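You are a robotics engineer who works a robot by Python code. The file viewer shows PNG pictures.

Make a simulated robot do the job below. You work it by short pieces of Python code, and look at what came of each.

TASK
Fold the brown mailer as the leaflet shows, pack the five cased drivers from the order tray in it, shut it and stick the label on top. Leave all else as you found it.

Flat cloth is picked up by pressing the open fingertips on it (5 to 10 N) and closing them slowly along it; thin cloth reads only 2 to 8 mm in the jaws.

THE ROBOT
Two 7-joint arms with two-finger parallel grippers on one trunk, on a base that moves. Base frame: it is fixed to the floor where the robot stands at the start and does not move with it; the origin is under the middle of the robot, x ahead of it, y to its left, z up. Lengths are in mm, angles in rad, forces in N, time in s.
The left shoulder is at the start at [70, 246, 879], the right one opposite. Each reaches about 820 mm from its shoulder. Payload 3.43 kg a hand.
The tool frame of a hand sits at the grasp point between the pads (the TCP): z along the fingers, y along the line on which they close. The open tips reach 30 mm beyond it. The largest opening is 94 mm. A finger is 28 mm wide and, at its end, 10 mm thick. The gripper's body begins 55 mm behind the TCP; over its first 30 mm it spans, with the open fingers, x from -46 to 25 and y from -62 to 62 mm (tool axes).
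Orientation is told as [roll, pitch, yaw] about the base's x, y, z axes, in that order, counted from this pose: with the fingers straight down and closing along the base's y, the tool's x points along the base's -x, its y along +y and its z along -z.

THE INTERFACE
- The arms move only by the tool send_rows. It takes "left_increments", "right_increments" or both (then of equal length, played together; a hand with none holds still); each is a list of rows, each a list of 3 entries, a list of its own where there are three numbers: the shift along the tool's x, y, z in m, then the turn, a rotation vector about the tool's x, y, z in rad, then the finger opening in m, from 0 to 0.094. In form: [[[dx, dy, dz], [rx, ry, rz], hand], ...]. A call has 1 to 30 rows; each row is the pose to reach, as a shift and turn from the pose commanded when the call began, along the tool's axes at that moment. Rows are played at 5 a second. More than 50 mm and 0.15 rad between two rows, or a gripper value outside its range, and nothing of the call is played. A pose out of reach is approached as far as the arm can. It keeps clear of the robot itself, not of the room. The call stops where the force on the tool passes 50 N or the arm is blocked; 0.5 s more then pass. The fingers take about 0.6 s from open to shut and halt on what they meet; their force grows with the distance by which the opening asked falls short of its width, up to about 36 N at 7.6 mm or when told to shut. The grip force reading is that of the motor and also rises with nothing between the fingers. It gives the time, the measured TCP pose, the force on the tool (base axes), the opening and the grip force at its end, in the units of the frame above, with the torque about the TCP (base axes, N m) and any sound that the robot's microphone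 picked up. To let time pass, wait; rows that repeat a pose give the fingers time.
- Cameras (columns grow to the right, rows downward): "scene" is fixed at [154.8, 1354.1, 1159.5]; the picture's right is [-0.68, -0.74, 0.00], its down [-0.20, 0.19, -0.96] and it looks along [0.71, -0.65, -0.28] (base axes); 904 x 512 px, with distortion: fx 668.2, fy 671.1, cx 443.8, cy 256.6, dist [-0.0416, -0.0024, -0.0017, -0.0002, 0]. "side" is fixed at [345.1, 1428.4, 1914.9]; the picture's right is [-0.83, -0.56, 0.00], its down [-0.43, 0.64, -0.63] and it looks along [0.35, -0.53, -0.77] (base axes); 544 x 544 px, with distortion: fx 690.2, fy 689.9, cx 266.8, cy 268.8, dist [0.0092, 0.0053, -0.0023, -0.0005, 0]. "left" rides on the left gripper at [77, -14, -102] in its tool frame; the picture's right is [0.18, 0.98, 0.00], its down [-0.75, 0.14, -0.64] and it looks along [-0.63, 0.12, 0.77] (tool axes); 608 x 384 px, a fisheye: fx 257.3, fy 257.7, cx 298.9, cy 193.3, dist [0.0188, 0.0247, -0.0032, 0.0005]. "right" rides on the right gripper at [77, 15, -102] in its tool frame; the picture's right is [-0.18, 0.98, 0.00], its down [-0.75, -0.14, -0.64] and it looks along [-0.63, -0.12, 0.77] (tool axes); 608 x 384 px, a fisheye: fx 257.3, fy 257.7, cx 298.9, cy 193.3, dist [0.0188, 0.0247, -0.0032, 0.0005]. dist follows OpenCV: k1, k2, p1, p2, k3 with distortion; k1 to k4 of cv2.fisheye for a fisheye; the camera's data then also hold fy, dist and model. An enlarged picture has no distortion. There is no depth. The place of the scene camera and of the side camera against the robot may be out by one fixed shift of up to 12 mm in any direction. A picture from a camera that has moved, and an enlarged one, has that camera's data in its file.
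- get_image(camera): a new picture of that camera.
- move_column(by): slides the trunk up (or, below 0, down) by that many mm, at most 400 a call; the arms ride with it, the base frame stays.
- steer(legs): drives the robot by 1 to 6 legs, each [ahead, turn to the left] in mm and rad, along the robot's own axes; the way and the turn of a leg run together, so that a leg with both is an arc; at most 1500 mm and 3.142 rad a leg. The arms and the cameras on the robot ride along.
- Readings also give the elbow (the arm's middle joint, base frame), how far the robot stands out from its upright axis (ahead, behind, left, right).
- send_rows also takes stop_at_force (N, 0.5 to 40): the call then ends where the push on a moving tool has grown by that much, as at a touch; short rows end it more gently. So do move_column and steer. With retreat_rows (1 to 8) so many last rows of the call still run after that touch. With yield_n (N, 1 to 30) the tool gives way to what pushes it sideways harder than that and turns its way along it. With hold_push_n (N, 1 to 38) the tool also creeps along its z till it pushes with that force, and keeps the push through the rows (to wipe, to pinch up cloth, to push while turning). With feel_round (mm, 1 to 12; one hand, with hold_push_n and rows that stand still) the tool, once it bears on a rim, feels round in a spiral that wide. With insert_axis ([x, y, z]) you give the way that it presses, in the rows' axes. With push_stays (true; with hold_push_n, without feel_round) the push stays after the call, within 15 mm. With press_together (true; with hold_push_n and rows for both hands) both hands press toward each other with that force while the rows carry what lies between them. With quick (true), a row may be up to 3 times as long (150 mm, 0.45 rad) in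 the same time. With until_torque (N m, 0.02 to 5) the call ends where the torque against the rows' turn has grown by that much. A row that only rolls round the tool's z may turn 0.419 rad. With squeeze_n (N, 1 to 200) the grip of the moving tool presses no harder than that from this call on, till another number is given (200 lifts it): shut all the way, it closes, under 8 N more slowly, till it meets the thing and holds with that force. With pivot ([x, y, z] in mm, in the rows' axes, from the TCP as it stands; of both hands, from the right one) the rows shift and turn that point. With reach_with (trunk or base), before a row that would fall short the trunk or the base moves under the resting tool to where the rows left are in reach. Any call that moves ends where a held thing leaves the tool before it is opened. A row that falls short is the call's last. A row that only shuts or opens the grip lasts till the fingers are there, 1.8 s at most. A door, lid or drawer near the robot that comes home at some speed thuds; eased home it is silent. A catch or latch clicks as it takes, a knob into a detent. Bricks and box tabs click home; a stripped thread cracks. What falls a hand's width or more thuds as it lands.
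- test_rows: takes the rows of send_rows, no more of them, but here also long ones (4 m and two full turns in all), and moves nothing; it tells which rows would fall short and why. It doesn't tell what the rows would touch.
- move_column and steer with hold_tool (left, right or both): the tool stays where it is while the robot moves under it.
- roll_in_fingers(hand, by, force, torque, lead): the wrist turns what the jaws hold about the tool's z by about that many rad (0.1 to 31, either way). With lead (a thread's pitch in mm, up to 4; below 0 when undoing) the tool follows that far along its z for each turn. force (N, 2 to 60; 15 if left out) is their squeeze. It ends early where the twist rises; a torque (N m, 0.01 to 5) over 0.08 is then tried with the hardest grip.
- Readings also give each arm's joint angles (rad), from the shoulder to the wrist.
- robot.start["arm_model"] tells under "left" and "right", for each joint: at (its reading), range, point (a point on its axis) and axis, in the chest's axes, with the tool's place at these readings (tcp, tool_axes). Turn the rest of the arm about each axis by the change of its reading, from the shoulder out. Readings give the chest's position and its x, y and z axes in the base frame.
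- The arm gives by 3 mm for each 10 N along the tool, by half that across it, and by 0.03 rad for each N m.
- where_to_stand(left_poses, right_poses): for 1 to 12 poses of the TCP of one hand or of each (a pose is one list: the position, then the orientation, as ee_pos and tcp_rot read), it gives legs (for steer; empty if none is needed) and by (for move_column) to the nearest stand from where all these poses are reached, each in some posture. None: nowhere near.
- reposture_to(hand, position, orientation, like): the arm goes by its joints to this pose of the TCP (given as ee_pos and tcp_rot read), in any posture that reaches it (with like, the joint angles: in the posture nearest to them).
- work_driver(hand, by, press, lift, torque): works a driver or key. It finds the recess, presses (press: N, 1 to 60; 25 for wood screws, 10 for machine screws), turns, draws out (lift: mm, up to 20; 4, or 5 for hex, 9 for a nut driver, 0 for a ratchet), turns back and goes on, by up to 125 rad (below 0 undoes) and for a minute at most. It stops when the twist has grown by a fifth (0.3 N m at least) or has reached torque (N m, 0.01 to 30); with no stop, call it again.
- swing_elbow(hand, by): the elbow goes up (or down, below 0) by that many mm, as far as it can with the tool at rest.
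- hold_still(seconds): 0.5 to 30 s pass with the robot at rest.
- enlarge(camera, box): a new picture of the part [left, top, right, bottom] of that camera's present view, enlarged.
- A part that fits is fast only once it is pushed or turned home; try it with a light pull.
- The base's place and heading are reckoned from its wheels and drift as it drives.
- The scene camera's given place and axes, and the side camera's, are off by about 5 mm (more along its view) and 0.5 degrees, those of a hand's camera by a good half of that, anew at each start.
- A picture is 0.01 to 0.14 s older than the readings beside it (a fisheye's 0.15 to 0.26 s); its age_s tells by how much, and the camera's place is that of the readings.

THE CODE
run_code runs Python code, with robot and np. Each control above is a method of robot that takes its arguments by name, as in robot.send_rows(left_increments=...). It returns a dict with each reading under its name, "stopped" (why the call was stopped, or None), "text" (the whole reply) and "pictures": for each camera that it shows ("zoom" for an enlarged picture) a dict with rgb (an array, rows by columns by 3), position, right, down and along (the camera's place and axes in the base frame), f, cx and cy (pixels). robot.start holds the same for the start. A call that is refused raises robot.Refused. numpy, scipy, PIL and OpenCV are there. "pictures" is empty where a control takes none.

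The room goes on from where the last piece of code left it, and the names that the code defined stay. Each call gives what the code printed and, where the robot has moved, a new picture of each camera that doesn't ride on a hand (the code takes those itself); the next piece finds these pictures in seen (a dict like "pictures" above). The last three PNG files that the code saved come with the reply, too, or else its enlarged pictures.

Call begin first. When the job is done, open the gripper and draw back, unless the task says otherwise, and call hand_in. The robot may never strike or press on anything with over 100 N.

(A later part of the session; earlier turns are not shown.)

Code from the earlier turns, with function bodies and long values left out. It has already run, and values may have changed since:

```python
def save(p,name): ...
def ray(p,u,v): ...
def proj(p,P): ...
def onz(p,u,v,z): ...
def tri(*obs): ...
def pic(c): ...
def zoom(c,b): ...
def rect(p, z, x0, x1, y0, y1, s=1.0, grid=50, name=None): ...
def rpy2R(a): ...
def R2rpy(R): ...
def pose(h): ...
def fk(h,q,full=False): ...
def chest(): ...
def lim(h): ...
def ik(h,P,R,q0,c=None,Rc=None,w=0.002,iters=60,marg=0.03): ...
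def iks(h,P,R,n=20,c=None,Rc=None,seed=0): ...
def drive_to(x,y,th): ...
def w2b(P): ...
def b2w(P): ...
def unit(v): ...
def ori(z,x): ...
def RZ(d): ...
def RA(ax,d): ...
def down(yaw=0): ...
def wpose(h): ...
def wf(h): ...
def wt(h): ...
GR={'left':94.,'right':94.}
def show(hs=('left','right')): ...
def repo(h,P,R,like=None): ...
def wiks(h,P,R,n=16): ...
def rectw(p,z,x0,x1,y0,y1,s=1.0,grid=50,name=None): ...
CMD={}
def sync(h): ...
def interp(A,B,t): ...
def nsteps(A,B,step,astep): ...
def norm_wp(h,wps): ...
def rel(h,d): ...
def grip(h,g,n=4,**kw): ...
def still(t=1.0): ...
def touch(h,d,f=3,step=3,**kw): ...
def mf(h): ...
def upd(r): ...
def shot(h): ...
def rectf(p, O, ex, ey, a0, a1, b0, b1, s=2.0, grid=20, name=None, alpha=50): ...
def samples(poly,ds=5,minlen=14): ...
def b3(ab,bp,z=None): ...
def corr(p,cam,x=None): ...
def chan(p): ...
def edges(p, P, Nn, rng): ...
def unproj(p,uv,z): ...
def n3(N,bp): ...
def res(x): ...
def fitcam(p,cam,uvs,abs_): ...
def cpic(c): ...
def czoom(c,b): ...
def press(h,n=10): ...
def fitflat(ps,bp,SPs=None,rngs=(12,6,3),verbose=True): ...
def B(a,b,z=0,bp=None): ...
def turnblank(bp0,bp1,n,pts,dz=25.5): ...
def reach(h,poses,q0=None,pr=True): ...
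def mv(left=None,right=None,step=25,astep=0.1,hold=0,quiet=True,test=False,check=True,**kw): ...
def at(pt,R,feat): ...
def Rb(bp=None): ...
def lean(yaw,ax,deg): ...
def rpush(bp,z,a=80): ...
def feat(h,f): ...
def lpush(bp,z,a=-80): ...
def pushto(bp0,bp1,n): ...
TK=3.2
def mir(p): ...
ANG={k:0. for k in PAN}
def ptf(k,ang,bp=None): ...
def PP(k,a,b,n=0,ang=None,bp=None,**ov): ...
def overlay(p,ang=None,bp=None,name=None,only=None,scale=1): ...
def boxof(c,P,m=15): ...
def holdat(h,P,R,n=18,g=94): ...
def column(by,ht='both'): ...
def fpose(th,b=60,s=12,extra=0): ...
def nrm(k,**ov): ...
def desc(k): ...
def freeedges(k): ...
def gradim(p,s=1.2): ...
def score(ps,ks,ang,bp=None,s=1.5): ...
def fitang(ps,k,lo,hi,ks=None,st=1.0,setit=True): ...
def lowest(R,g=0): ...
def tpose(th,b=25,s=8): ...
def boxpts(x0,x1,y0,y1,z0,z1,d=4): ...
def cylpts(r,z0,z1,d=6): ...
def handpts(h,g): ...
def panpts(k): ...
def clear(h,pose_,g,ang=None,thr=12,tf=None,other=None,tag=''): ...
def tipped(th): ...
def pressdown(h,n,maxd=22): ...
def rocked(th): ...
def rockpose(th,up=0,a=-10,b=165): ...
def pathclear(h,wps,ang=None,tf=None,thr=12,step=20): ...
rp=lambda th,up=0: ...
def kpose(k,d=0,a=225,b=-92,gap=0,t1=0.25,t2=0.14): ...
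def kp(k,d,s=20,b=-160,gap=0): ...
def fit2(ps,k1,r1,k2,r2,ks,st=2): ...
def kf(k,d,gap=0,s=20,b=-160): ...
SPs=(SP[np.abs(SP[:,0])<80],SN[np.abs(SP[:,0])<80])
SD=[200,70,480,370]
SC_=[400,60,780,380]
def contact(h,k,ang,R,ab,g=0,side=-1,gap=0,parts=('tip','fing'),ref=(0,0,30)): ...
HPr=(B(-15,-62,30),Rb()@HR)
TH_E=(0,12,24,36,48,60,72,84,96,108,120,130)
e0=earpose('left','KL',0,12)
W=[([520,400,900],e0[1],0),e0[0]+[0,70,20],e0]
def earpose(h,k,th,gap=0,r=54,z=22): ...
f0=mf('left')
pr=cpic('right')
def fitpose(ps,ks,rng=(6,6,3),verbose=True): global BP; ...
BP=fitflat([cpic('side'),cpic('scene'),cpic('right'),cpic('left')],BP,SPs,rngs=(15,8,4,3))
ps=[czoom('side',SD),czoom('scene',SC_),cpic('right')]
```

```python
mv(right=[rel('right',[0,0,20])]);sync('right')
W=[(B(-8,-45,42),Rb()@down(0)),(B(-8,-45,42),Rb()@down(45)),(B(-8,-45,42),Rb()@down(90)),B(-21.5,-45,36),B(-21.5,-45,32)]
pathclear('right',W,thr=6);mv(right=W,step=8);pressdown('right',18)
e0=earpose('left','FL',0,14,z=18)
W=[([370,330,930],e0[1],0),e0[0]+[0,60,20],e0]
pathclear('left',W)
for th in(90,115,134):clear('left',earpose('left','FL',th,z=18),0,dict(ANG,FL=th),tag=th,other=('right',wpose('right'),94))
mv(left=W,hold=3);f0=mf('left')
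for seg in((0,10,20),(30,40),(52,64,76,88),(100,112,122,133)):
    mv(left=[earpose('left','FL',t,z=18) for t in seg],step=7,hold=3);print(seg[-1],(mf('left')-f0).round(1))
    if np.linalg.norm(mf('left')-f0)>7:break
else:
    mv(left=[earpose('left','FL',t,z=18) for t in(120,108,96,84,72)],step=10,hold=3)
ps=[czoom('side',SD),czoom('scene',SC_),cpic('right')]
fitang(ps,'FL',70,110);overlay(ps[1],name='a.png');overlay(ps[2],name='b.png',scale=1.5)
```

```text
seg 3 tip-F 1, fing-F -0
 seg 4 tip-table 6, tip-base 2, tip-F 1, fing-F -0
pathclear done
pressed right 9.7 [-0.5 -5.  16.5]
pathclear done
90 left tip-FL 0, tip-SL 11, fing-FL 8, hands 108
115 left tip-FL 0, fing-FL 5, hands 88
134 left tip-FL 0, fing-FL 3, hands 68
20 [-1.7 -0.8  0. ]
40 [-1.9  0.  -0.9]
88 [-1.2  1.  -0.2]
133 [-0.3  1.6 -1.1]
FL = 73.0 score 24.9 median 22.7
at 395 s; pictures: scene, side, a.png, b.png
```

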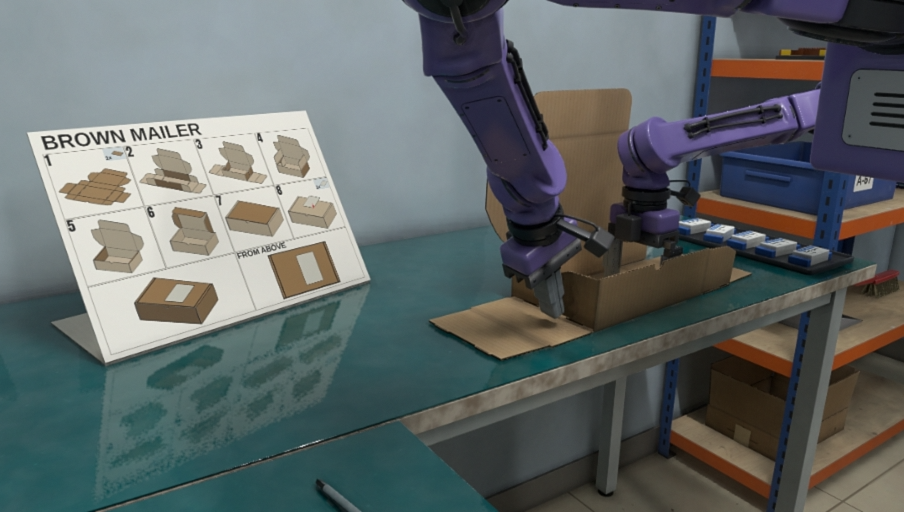

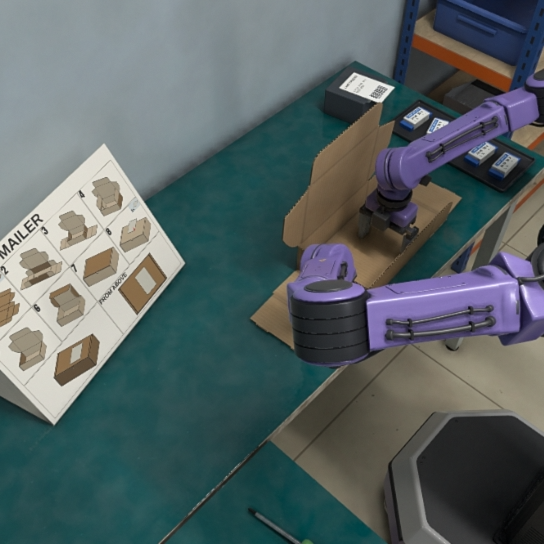

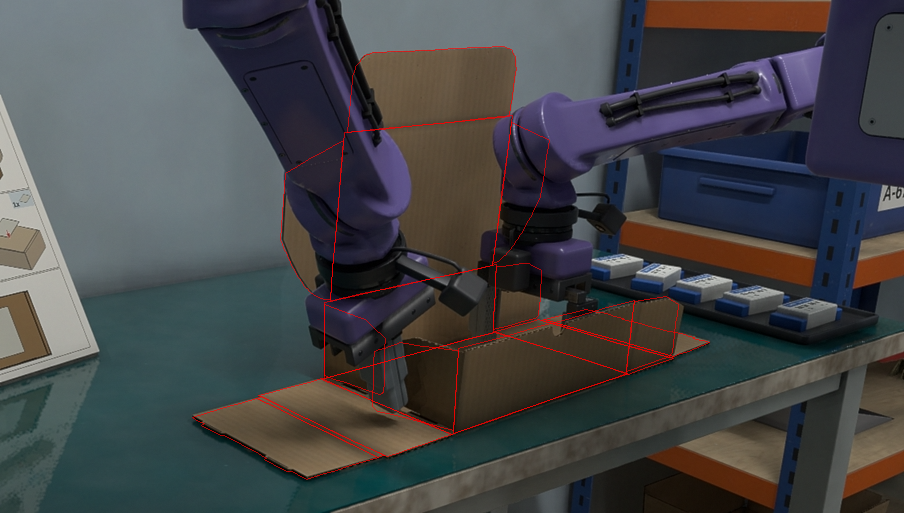

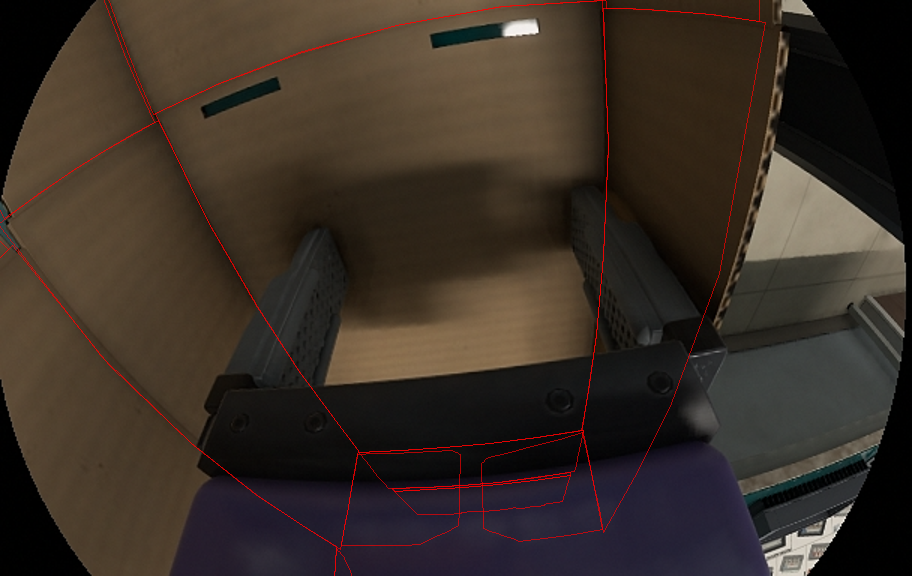

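```python
CAMP={'left':np.array([77,-14,-102.]),'right':np.array([77,15,-102.])}
def lookat(h,T,zdir,xdir,dist,k=-0.27):
    R=ori(zdir,xdir);d=R@unit([k,0,1]);return (np.array(T,float)-d*dist-R@CAMP[h],R)
lk=lookat('left',B(0,122,35),[0,-0.25,-1],[-1,0,0],260);print(lk[0])
W=[rel('left',[0,25,5]),rel('left',[0,25,90]),(*lk,94)];pathclear('left',W);mv(left=W,hold=2)
ps=[cpic('left'),czoom('scene',SC_)]
fitang(ps,'F',80,100,['F','FR'],0.5);fitang(ps,'FL',70,115);fitang(ps,'KL',70,115);overlay(ps[0],name='a.png',scale=1.6);overlay(ps[1],name='b.png')
```

```text
[470.703 217.852 979.867]
pathclear done
F = 87.5 score 72.7 median 58.4
FL = 88.0 score 36.9 median 18.9
KL = 93.0 score 40.2 median 19.0
at 398 s; pictures: scene, side, a.png, b.png
```

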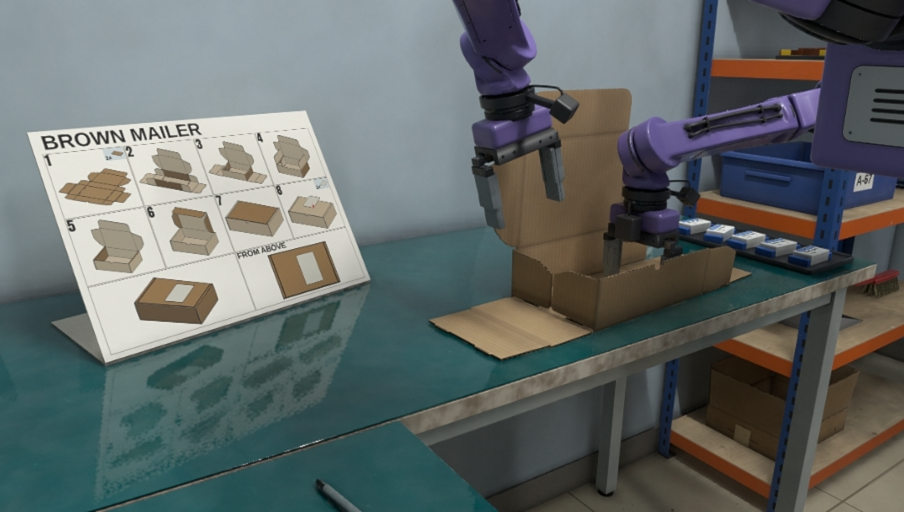

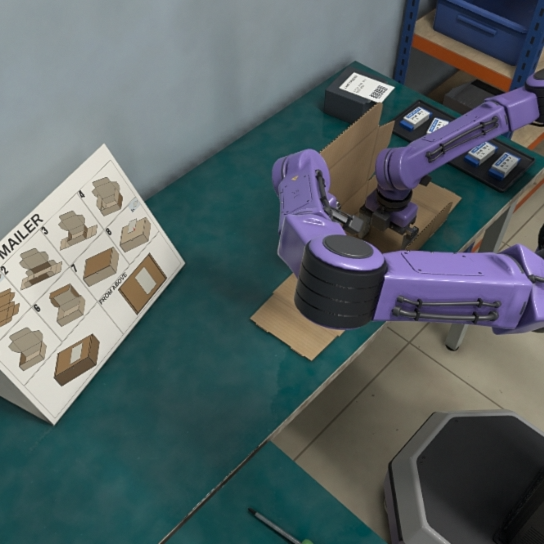

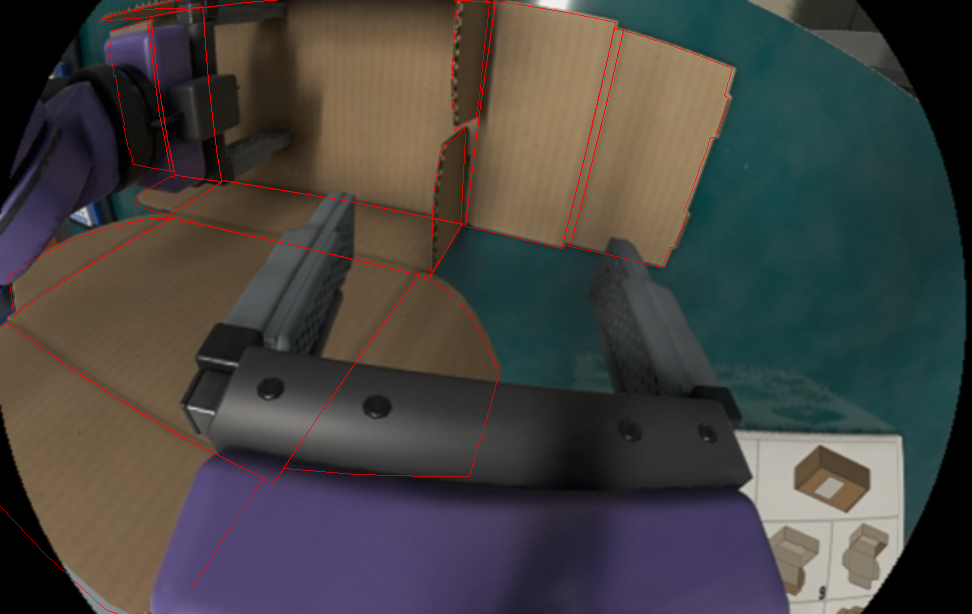

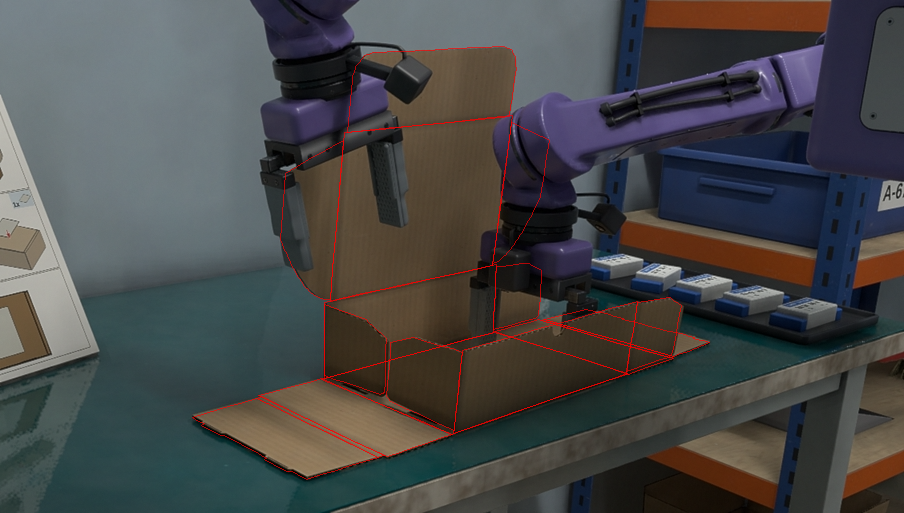

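```python
mv(right=[rel('right',[0,0,14]),B(-10,-45,45),B(-10,-45,150),(B(-20,-200,160),Rb()@down(45)),(B(-20,-260,140),Rb()@lean(0,[1,0,0],20),0)],astep=0.14)
W=[(B(-20,170,170),Rb()@down(-45)),(B(-5,40,160),Rb()@down(-90)),B(0,40,42),B(19,40,36),B(19,40,32)]
pathclear('left',W,thr=6);mv(left=W[:3],astep=0.14);mv(left=W[3:],step=6);pressdown('left',18)
e0=earpose('right','KR',0,14,z=20)
W=[(B(40,-340,100),e0[1],0),e0[0]+[0,-70,25],e0]
pathclear('right',W)
for th in(0,60,90,115,134):clear('right',earpose('right','KR',th,z=20),0,dict(ANG,KR=th),tag=th,other=('left',wpose('left'),94))
mv(right=W+[earpose('right','KR',t,z=20) for t in TH_E],test=True)
ps=[czoom('side',SD),czoom('scene',SC_)]
fit2(ps[:2],'K',(80,96),'D',(82,100),['KR','DL','DR','T'],1);overlay(ps[0],name='a.png',scale=1.5)
```

```text
seg 3 tip-K 4, fing-K 1, fing-D 1, body-D -1, wrist-D 1, wrist-T -1
 seg 4 tip-table 6, tip-base 2, tip-K 4, fing-K 1, fing-D 2, body-D -1, wrist-D 1, wrist-T -1
pathclear done
pressed left 11.7 [ 0.1  2.  16.5]
 seg 2 tip-KR 12
pathclear done
0 right tip-KR -1, fing-KR -0, hands 182
60 right tip-KR -0, tip-SR 10, fing-KR 10, hands 166
90 right tip-KR 0, tip-SR 10, hands 118
115 right tip-base 11, tip-KR 1, hands 86
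134 right tip-base 12, tip-KR 1, fing-KR 10, hands 62
every row is in reach
K 88.0 D 4.0
at 411 s; pictures: scene, side, a.png
```

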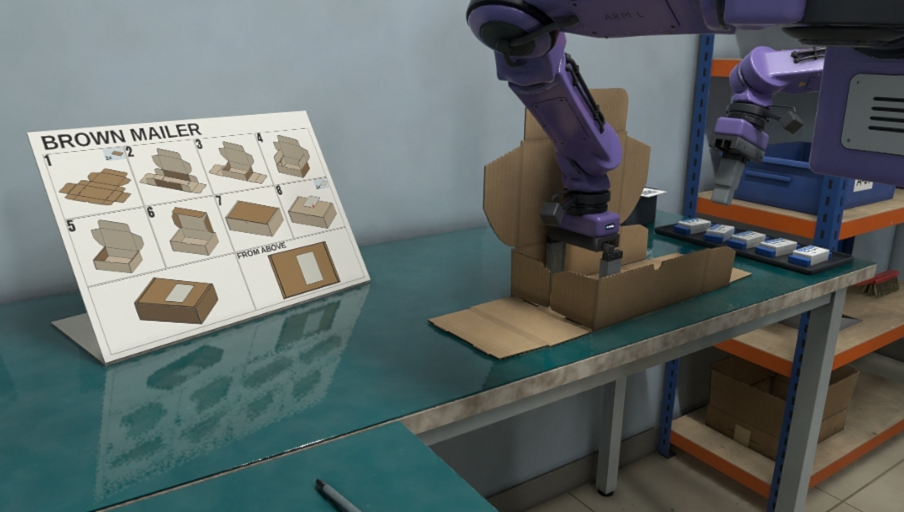

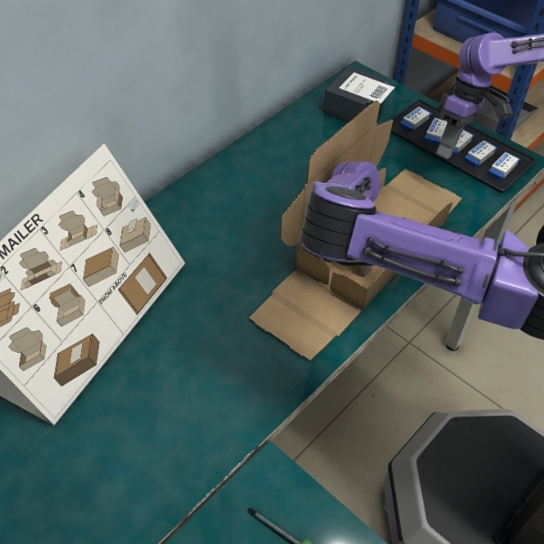

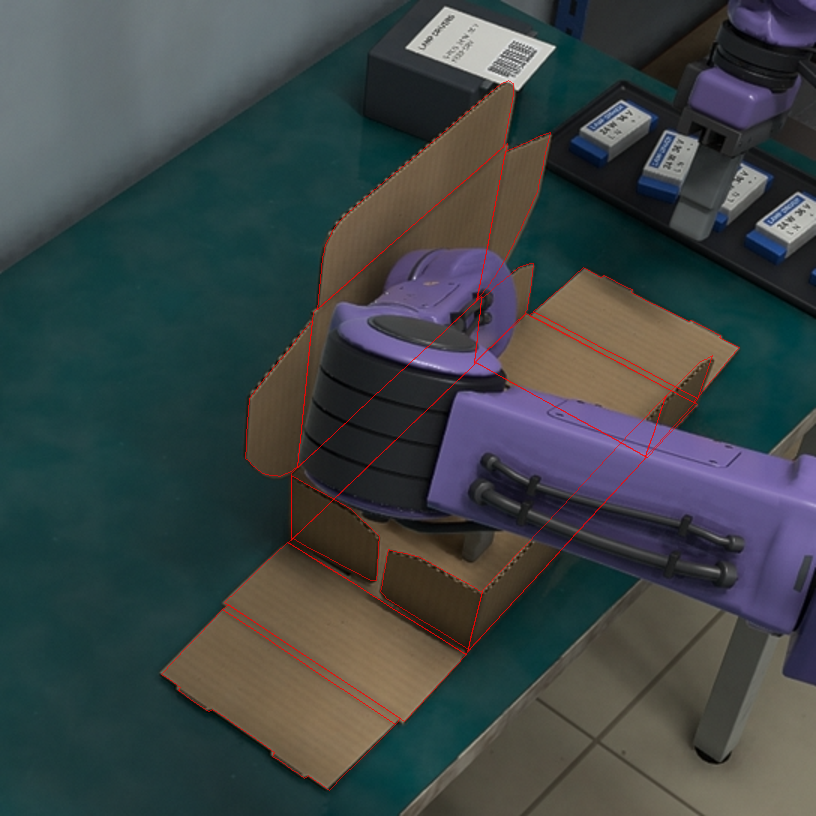

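```python
def foldear(h,k,mx=134,z=19):
    f0=mf(h)
    for seg in((0,10,20),(30,40),(52,64,76,88),(100,112,122,mx)):
        mv(**{h:[earpose(h,k,t,z=z) for t in seg]},step=7,hold=3);print(k,seg[-1],(mf(h)-f0).round(1))
        if np.linalg.norm(mf(h)-f0)>7: raise RuntimeError('high force')
    mv(**{h:[earpose(h,k,t,z=z) for t in(120,108,96,84,72)]},step=10,hold=3);ANG[k]=90
mv(right=W,hold=3);foldear('right','KR')
mv(right=[rel('right',[-5,-30,15]),(B(-40,-270,130),Rb()@lean(0,[1,0,0],15))])
mv(left=[rel('left',[0,0,14])]);sync('left');mv(left=[B(0,40,38),B(-21.5,40,36),B(-21.5,40,32)],step=6);pressdown('left',18)
e0=earpose('right','FR',0,14,z=19)
W=[(B(-110,-280,110),e0[1],0),e0[0]+[0,-60,20],e0]
pathclear('right',W);mv(right=W,hold=3);foldear('right','FR',135)
lk=lookat('right',B(0,-122,35),[0,0.25,-1],[-1,0,0],280,k=-0.15)
W=[rel('right',[0,-25,5]),rel('right',[0,-25,90]),(*lk,94)];pathclear('right',W);mv(right=W,hold=2)
ps=[cpic('right'),czoom('side',SD)]
fitang(ps,'F',80,100,['F','FL'],0.5);fitang(ps,'FR',70,115);fitang(ps,'KR',70,115);overlay(ps[0],name='a.png',scale=1.6);overlay(ps[1],name='b.png',scale=1.5)
```

```text
KR 20 [1.2 0.7 0.2]
KR 40 [1.3 0.3 0.6]
KR 88 [ 0.5 -0.8  0.1]
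KR 134 [ 0.  -1.7 -0.8]
!! left off by [ 0.7  0.6 11.1]
pressed left 13.3 [-0.   3.5 19.4]
pathclear done
FR 20 [-1.7  0.1  0.7]
FR 40 [-1.5 -0.4 -0.4]
FR 88 [-1.2 -0.9  0.1]
FR 135 [-0.2 -2.   0.2]
pathclear done
F = 88.0 score 39.2 median 24.9
FR = 88.0 score 36.7 median 13.4
KR = 90.0 score 33.2 median 16.6
at 453 s; pictures: scene, side, a.png, b.png
```

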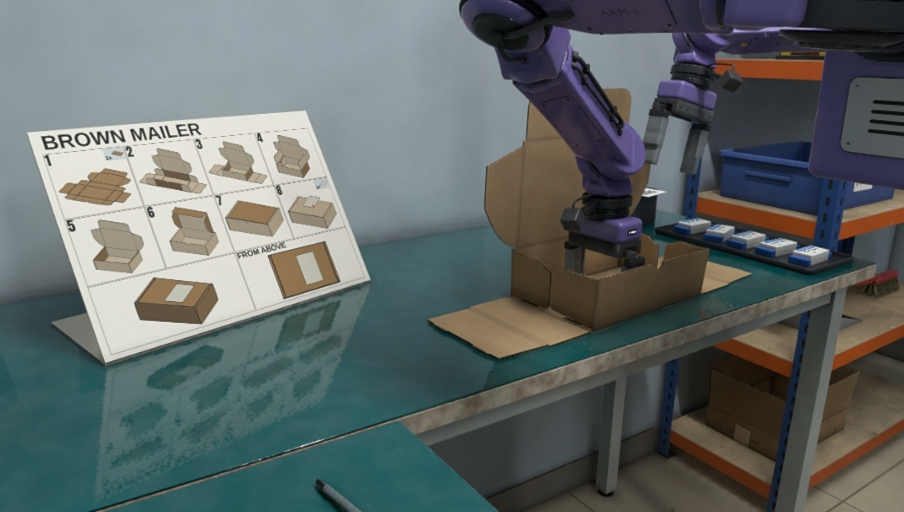

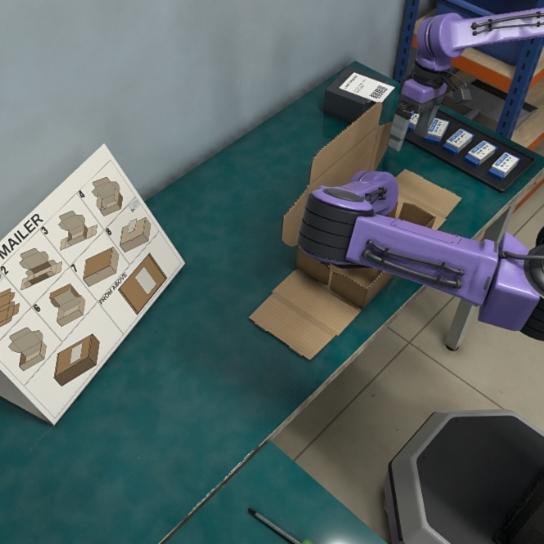

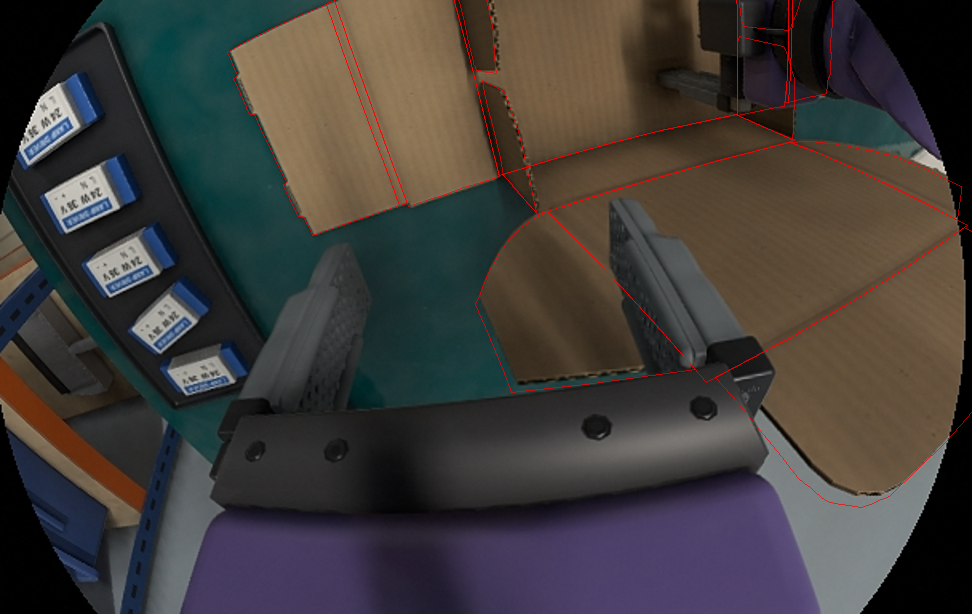

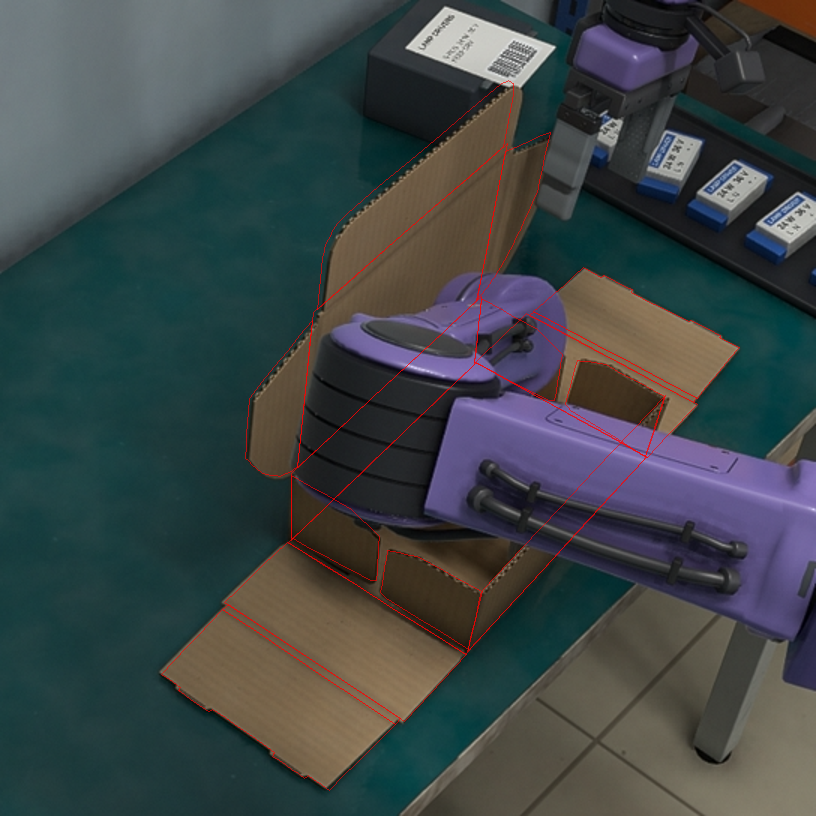

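```python
def lift_holder(h,d=16):
    mv(**{h:[rel(h,[0,0,d])]},step=8,hold=1);sync(h)
lift_holder('left');mv(left=[B(0,50,38),B(23,50,36),B(23,50,32)],step=6);pressdown('left',24)
def RS(s,deg): return Rb()@RA([1,0,0],-s*deg)@down(0)
def padpose(s,pt,deg,g): 
    R=RS(s,deg);return (at(pt,R,[0,s*g/2,30]),R,g)
s_=-1
W=[padpose(s_,B(0,s_*290,60),8,40),padpose(s_,B(0,s_*284,3),8,40)]
pathclear('right',W,thr=8);mv(right=W,hold=2);f0=mf('right')
for i in range(8):
    mv(right=[rel('right',[0,0,-1.2])],hold=2);print(feat('right',[0,-20,30]).round(1),(mf('right')-f0).round(1))
    if (mf('right')-f0)[2]>1.5:break
ps=[czoom('side',SD),czoom('scene',SC_)]
fit2(ps[:2],'K',(80,96),'D',(82,100),['DL','DR','T'],1);fitang(ps,'F',80,100,['F','FL','FR'],0.5)
overlay(cpic('right'),name='a.png',scale=1.6)
```

```text
!! left off by [-2.6  2.  11.6]
pressed left 14.7 [ 2.1  3.1 24.7]
 seg 1 tip-table 5, tip-IR 5
pathclear done
[ 486.5 -238.   806.2] [ 0.2 -0.6  0.5]
[ 487.  -236.7  803.8] [-0.1 -0.2  0.4]
[ 487.4 -237.9  803. ] [-0.5 -0.7  0.8]
[ 486.3 -238.2  801.9] [-0.8 -0.4  0.3]
[ 486.5 -238.   801.7] [-0.8 -0.7  2.4]
K 88.0 D 3.0
F = 87.5 score 95.7 median 69.2
at 468 s; pictures: scene, side, a.png
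```

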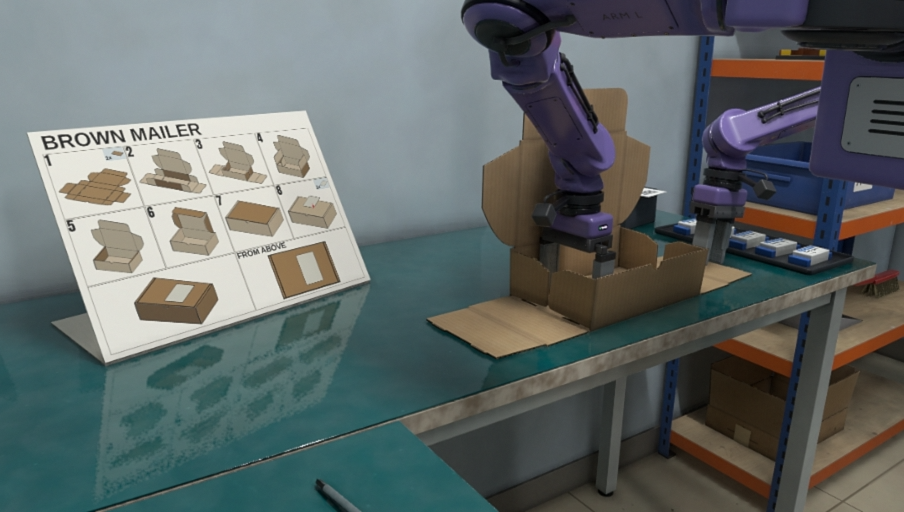

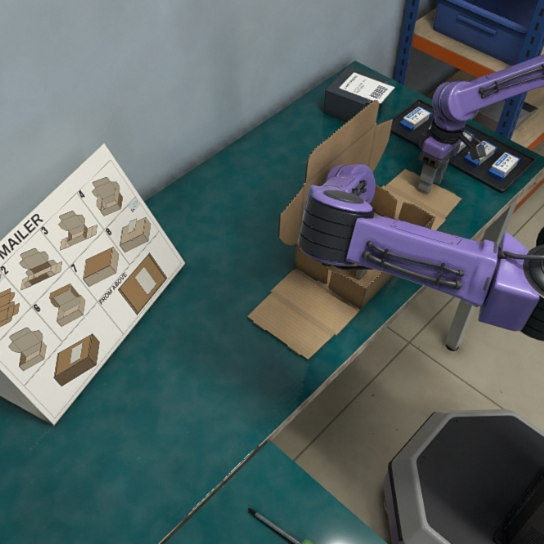

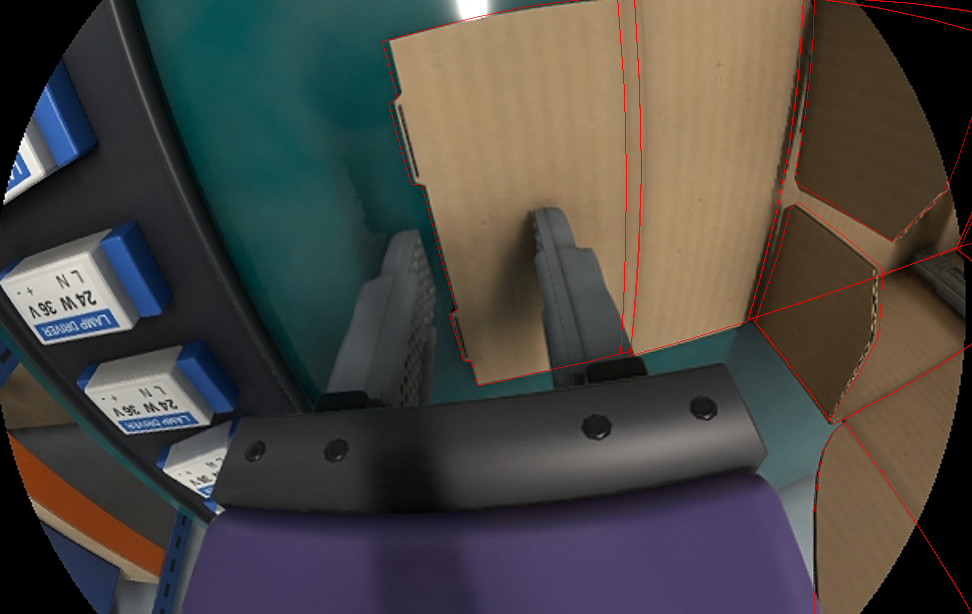

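```python
BP=fitflat([cpic('side'),cpic('scene'),cpic('right')],BP,SPs,rngs=(6,3))
def edge_in(h,s,fmin=4):
    mv(**{h:[rel(h,[0,0,12])]});sync(h)
    mv(**{h:[padpose(s,B(0,s*286,10),5,70)]},hold=3);mv(**{h:[padpose(s,B(0,s*283,1),5,70)]},hold=3);f0=mf(h)
    for i in range(8):
        mv(**{h:[rel(h,[0,0,-0.9])]},hold=2)
        if (mf(h)-f0)[2]>1.0:break
    print('down',feat(h,[0,s*35,30]).round(1),(mf(h)-f0).round(1))
    for i in range(12):
        mv(**{h:[rel(h,-s*Rb()[:,1]*0.9)]},hold=2);p=Rb().T@(feat(h,[0,s*35,30])-B(0,0));print(p.round(1),(mf(h)-f0).round(1))
        if s*(mf(h)-f0)[1]>fmin+0.7*max(0,(mf(h)-f0)[2]):break
    return f0
f0=edge_in('right',-1)
```

```text
blank [471.6  47.3] 2.72 n 178 med 0.49
down [ 485.6 -235.3  800.4] [-0.6  0.2  1.6]
[   0.4 -282.8   -3.7] [-1.  -0.9  1.5]
[  -0.6 -280.9   -3.1] [ 0.3 -0.7  0.4]
[   0.5 -279.8   -2.4] [-1.  -0.9  0.7]
[   0.6 -279.9   -2.4] [-0.1 -1.1  0.5]
[   0.5 -279.7   -2.5] [-0.4 -2.8  2.3]
[   0.6 -279.6   -2.4] [-0.8 -4.6  4. ]
[   1.5 -279.5   -2.4] [-2.5 -6.5  2.5]
at 480 s; pictures: scene, side
```

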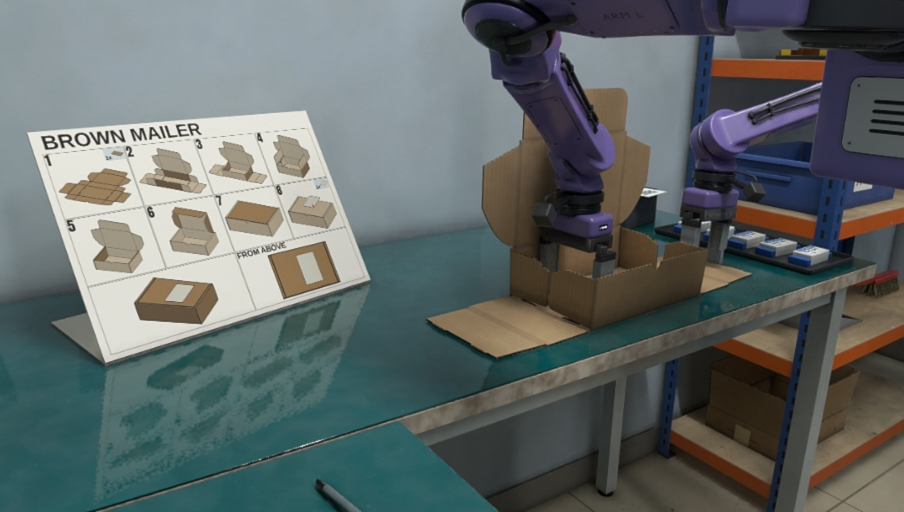

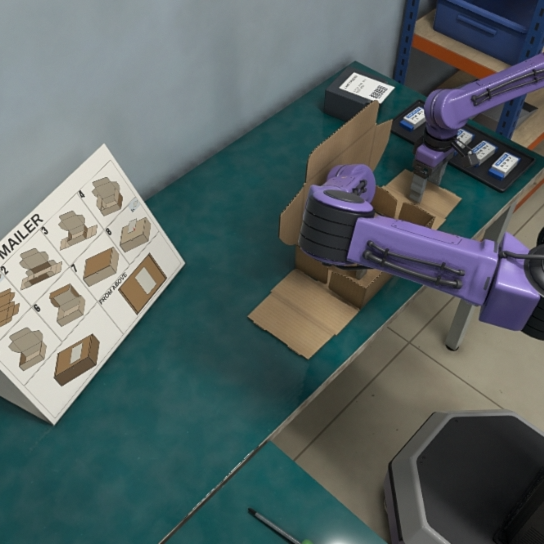

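```python
def sang(s,S,be,fr=0.55):
    n='L' if s>0 else 'R';M=min(be*fr,90);return dict(ANG,**{'S'+n:S,'M'+n:M,'I'+n:be-M})
def sidepose(s,S,be,sl=1.5,ln=5,g=70,ov=0):
    n='L' if s>0 else 'R';E=PP('I'+n,0,s*279.5,-TK/2,sang(s,S,be));R=RS(s,ln)
    return (at(E+R[:,2]*sl-s*ov*Rb()[:,1],R,[0,s*g/2,30]),R,g)
def relb(P): return Rb().T@(np.array(P)-B(0,0))
print(relb(CMD['right'][0]),relb(sidepose(-1,0,0,-0.6,ov=3.5)[0]))
for S,be in((1,3),(2.5,7),(5,11),(9,16),(15,20)):
    mv(right=[sidepose(-1,S,be,-0.6,ov=3.5)],step=2,hold=2);print(S,be,(mf('right')-f0).round(1),mf('left').round(1))
overlay(cpic('right'),sang(-1,15,20),name='a.png',scale=1.6)
```

```text
[   0.    -244.448   28.536] [   0.    -243.8     30.334]
1 3 [-2.  -7.8  0.4] [ 3.1  4.6 23.9]
2.5 7 [-0.2  0.2  0.5] [ 2.6  2.1 24. ]
5 11 [-0.4 -0.3  0.6] [ 2.1  2.4 24.1]
9 16 [-0.1  0.1  0.2] [ 2.1  3.3 23.7]
15 20 [-0.6 -0.1  0.6] [ 2.1  2.9 23.6]
at 490 s; pictures: scene, side, a.png
```

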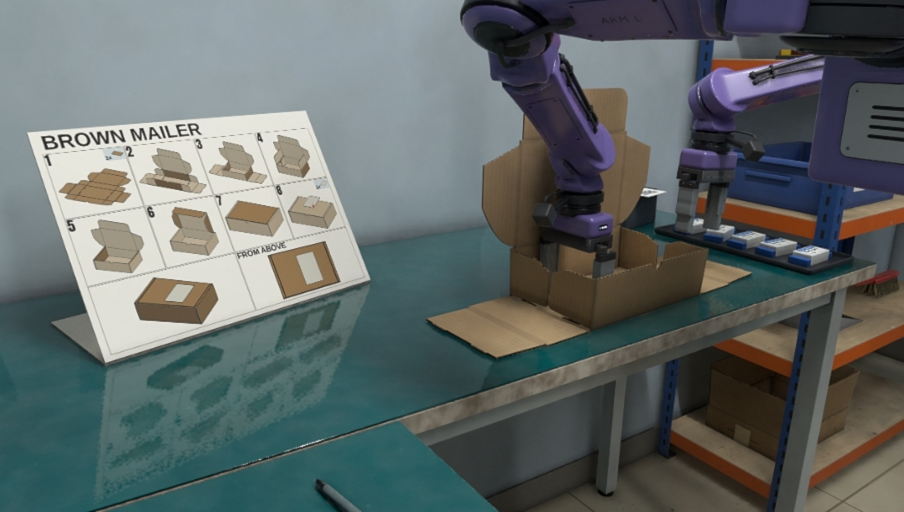

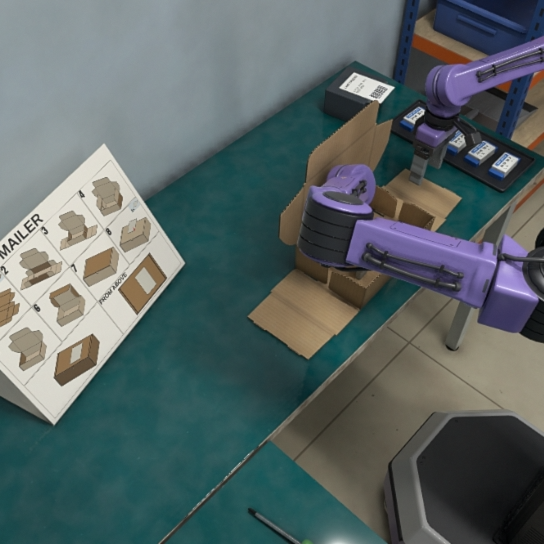

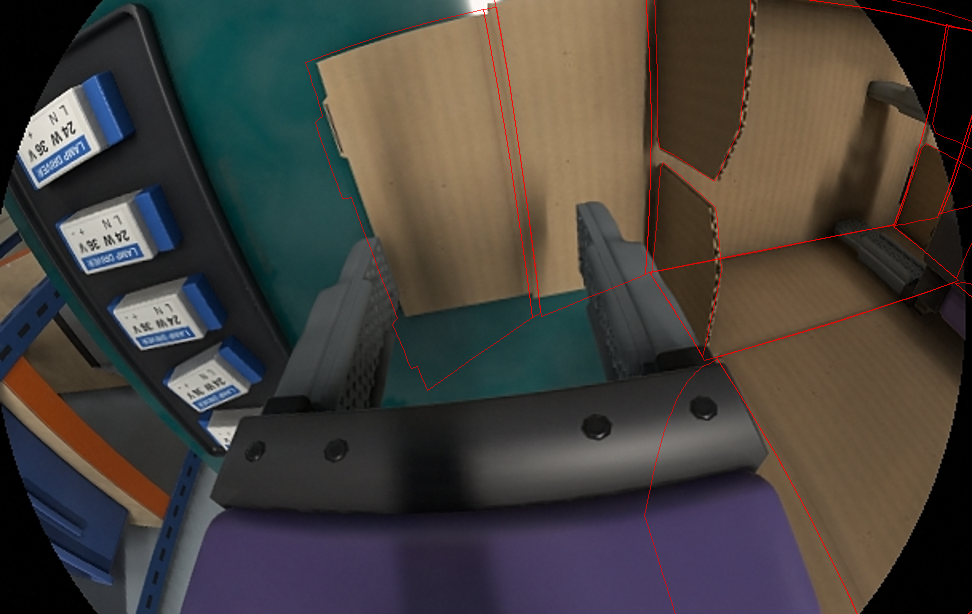

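```python
p=cpic('scene');uv=proj(p,w2b(feat('right',[0,0,20])))[0];print(uv)
save(zoom('scene',[uv[0]-50,uv[1]-30,uv[0]+50,uv[1]+30]),'a.png')
save(zoom('right',[190,110,420,230]),'b.png')
BP=fitflat([cpic('side'),cpic('scene'),cpic('right')],BP,SPs,rngs=(6,3))
```

```text
[697.659 224.885]
blank [471.9  47. ] 2.81 n 192 med 0.58
at 490 s; pictures: a.png, b.png
```

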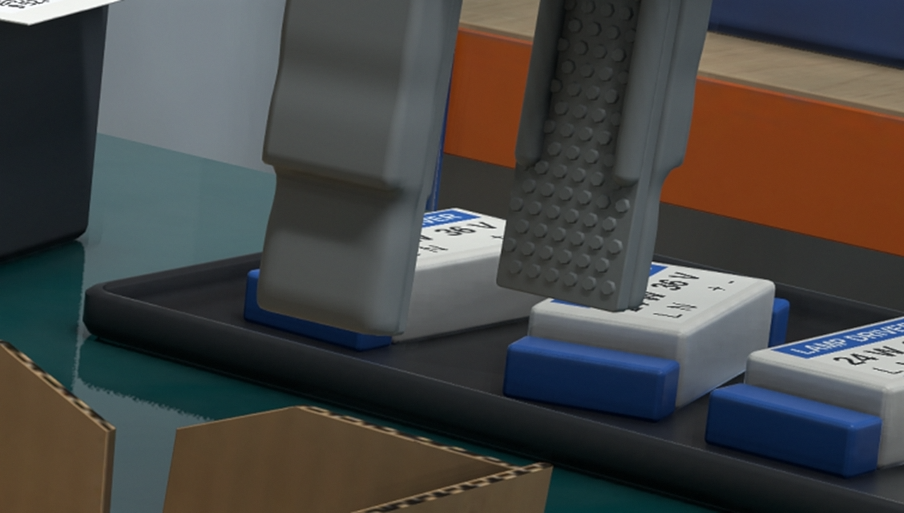

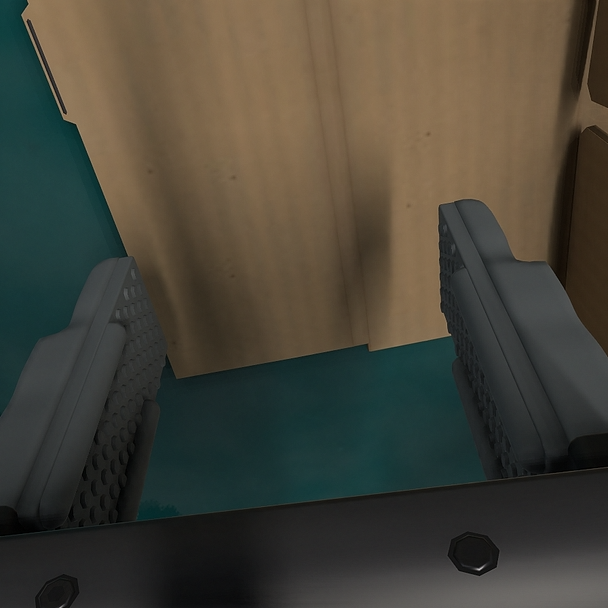

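```python
def edge_down(h,s,ln=3,g=94):
    mv(**{h:[padpose(s,B(0,s*287,12),ln,g)]},hold=3);mv(**{h:[padpose(s,B(0,s*282,1),ln,g)]},hold=3);f0=mf(h)
    for i in range(8):
        mv(**{h:[rel(h,[0,0,-0.9])]},hold=2)
        if (mf(h)-f0)[2]>1.5:break
    print('down',relb(feat(h,[0,s*g/2,30])).round(1),(mf(h)-f0).round(1))
    for i in range(12):
        mv(**{h:[rel(h,-s*Rb()[:,1]*1.0)]},hold=2)
        if s*(mf(h)-f0)[1]>5:break
    print('in',relb(feat(h,[0,s*g/2,30])).round(1),(mf(h)-f0).round(1))
    return f0
f0=edge_down('right',-1)
ax=(CMD['right'][1].T@Rb()[:,1]).tolist()
r=mv(right=[rel('right',[0,0,12])],step=1.5,hold=1,hold_push_n=9,insert_axis=ax)
print(relb(feat('right',[0,-47,30])).round(1),(wf('right')-f0).round(1))
save(cpic('right'),'a.png');save(czoom('scene',[660,220,790,310]),'b.png')
```

```text
down [   1.3 -280.8   -2.7] [ 0.6 -0.1  1.5]
in [   0.2 -279.5   -3.6] [ 0.  -5.9  2.5]
[   1.1 -278.     8.2] [ 1.2 -8.1  1.3]
at 503 s; pictures: scene, side, a.png, b.png
```

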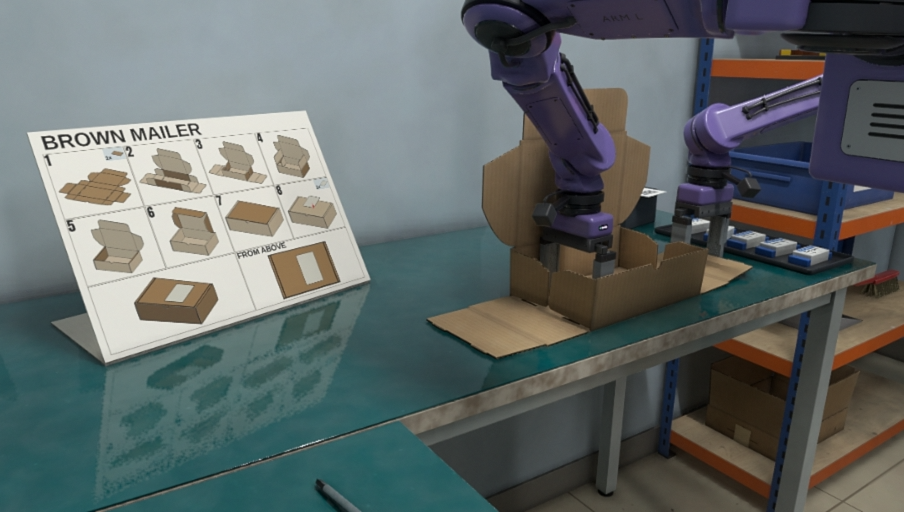

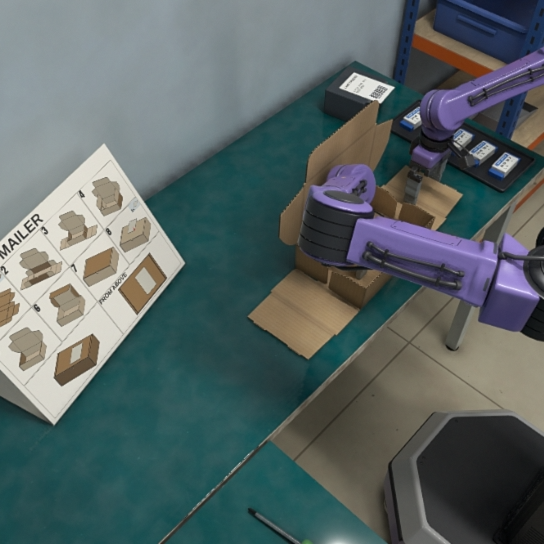

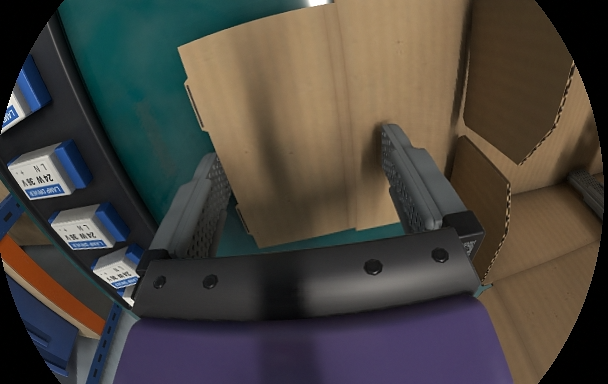

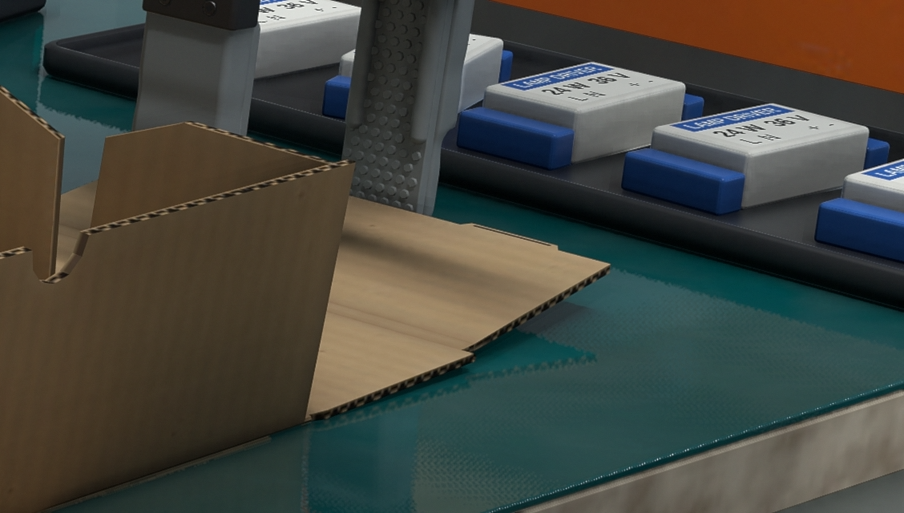

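```python
def arc_on(h,s,bes):
    p0=relb(feat(h,[0,s*GR[h]/2,30]));C0=CMD[h][0].copy()
    for seg in bes:
        W=[]
        for be in seg:
            tgt=np.array([p0[0],s*(203.5+76*np.cos(np.radians(be))-0.8),-3+76*np.sin(np.radians(be))])
            W.append(C0+Rb()@(tgt-p0))
        mv(**{h:W},step=2.5,hold=1,check=False);print(seg[-1],relb(feat(h,[0,s*GR[h]/2,30])).round(1),(wf(h)-f0).round(1))
arc_on('right',-1,[(12,16,20,25,30),(36,42,48,54,60)])
save(cpic('right'),'a.png');save(czoom('scene',[640,190,790,310]),'b.png')
```

```text
30 [   0.5 -269.    35.3] [-0.4 -6.6  2.7]
60 [   0.6 -238.4   64.1] [ 0.3 -3.2  2.3]
at 510 s; pictures: scene, side, a.png, b.png
```

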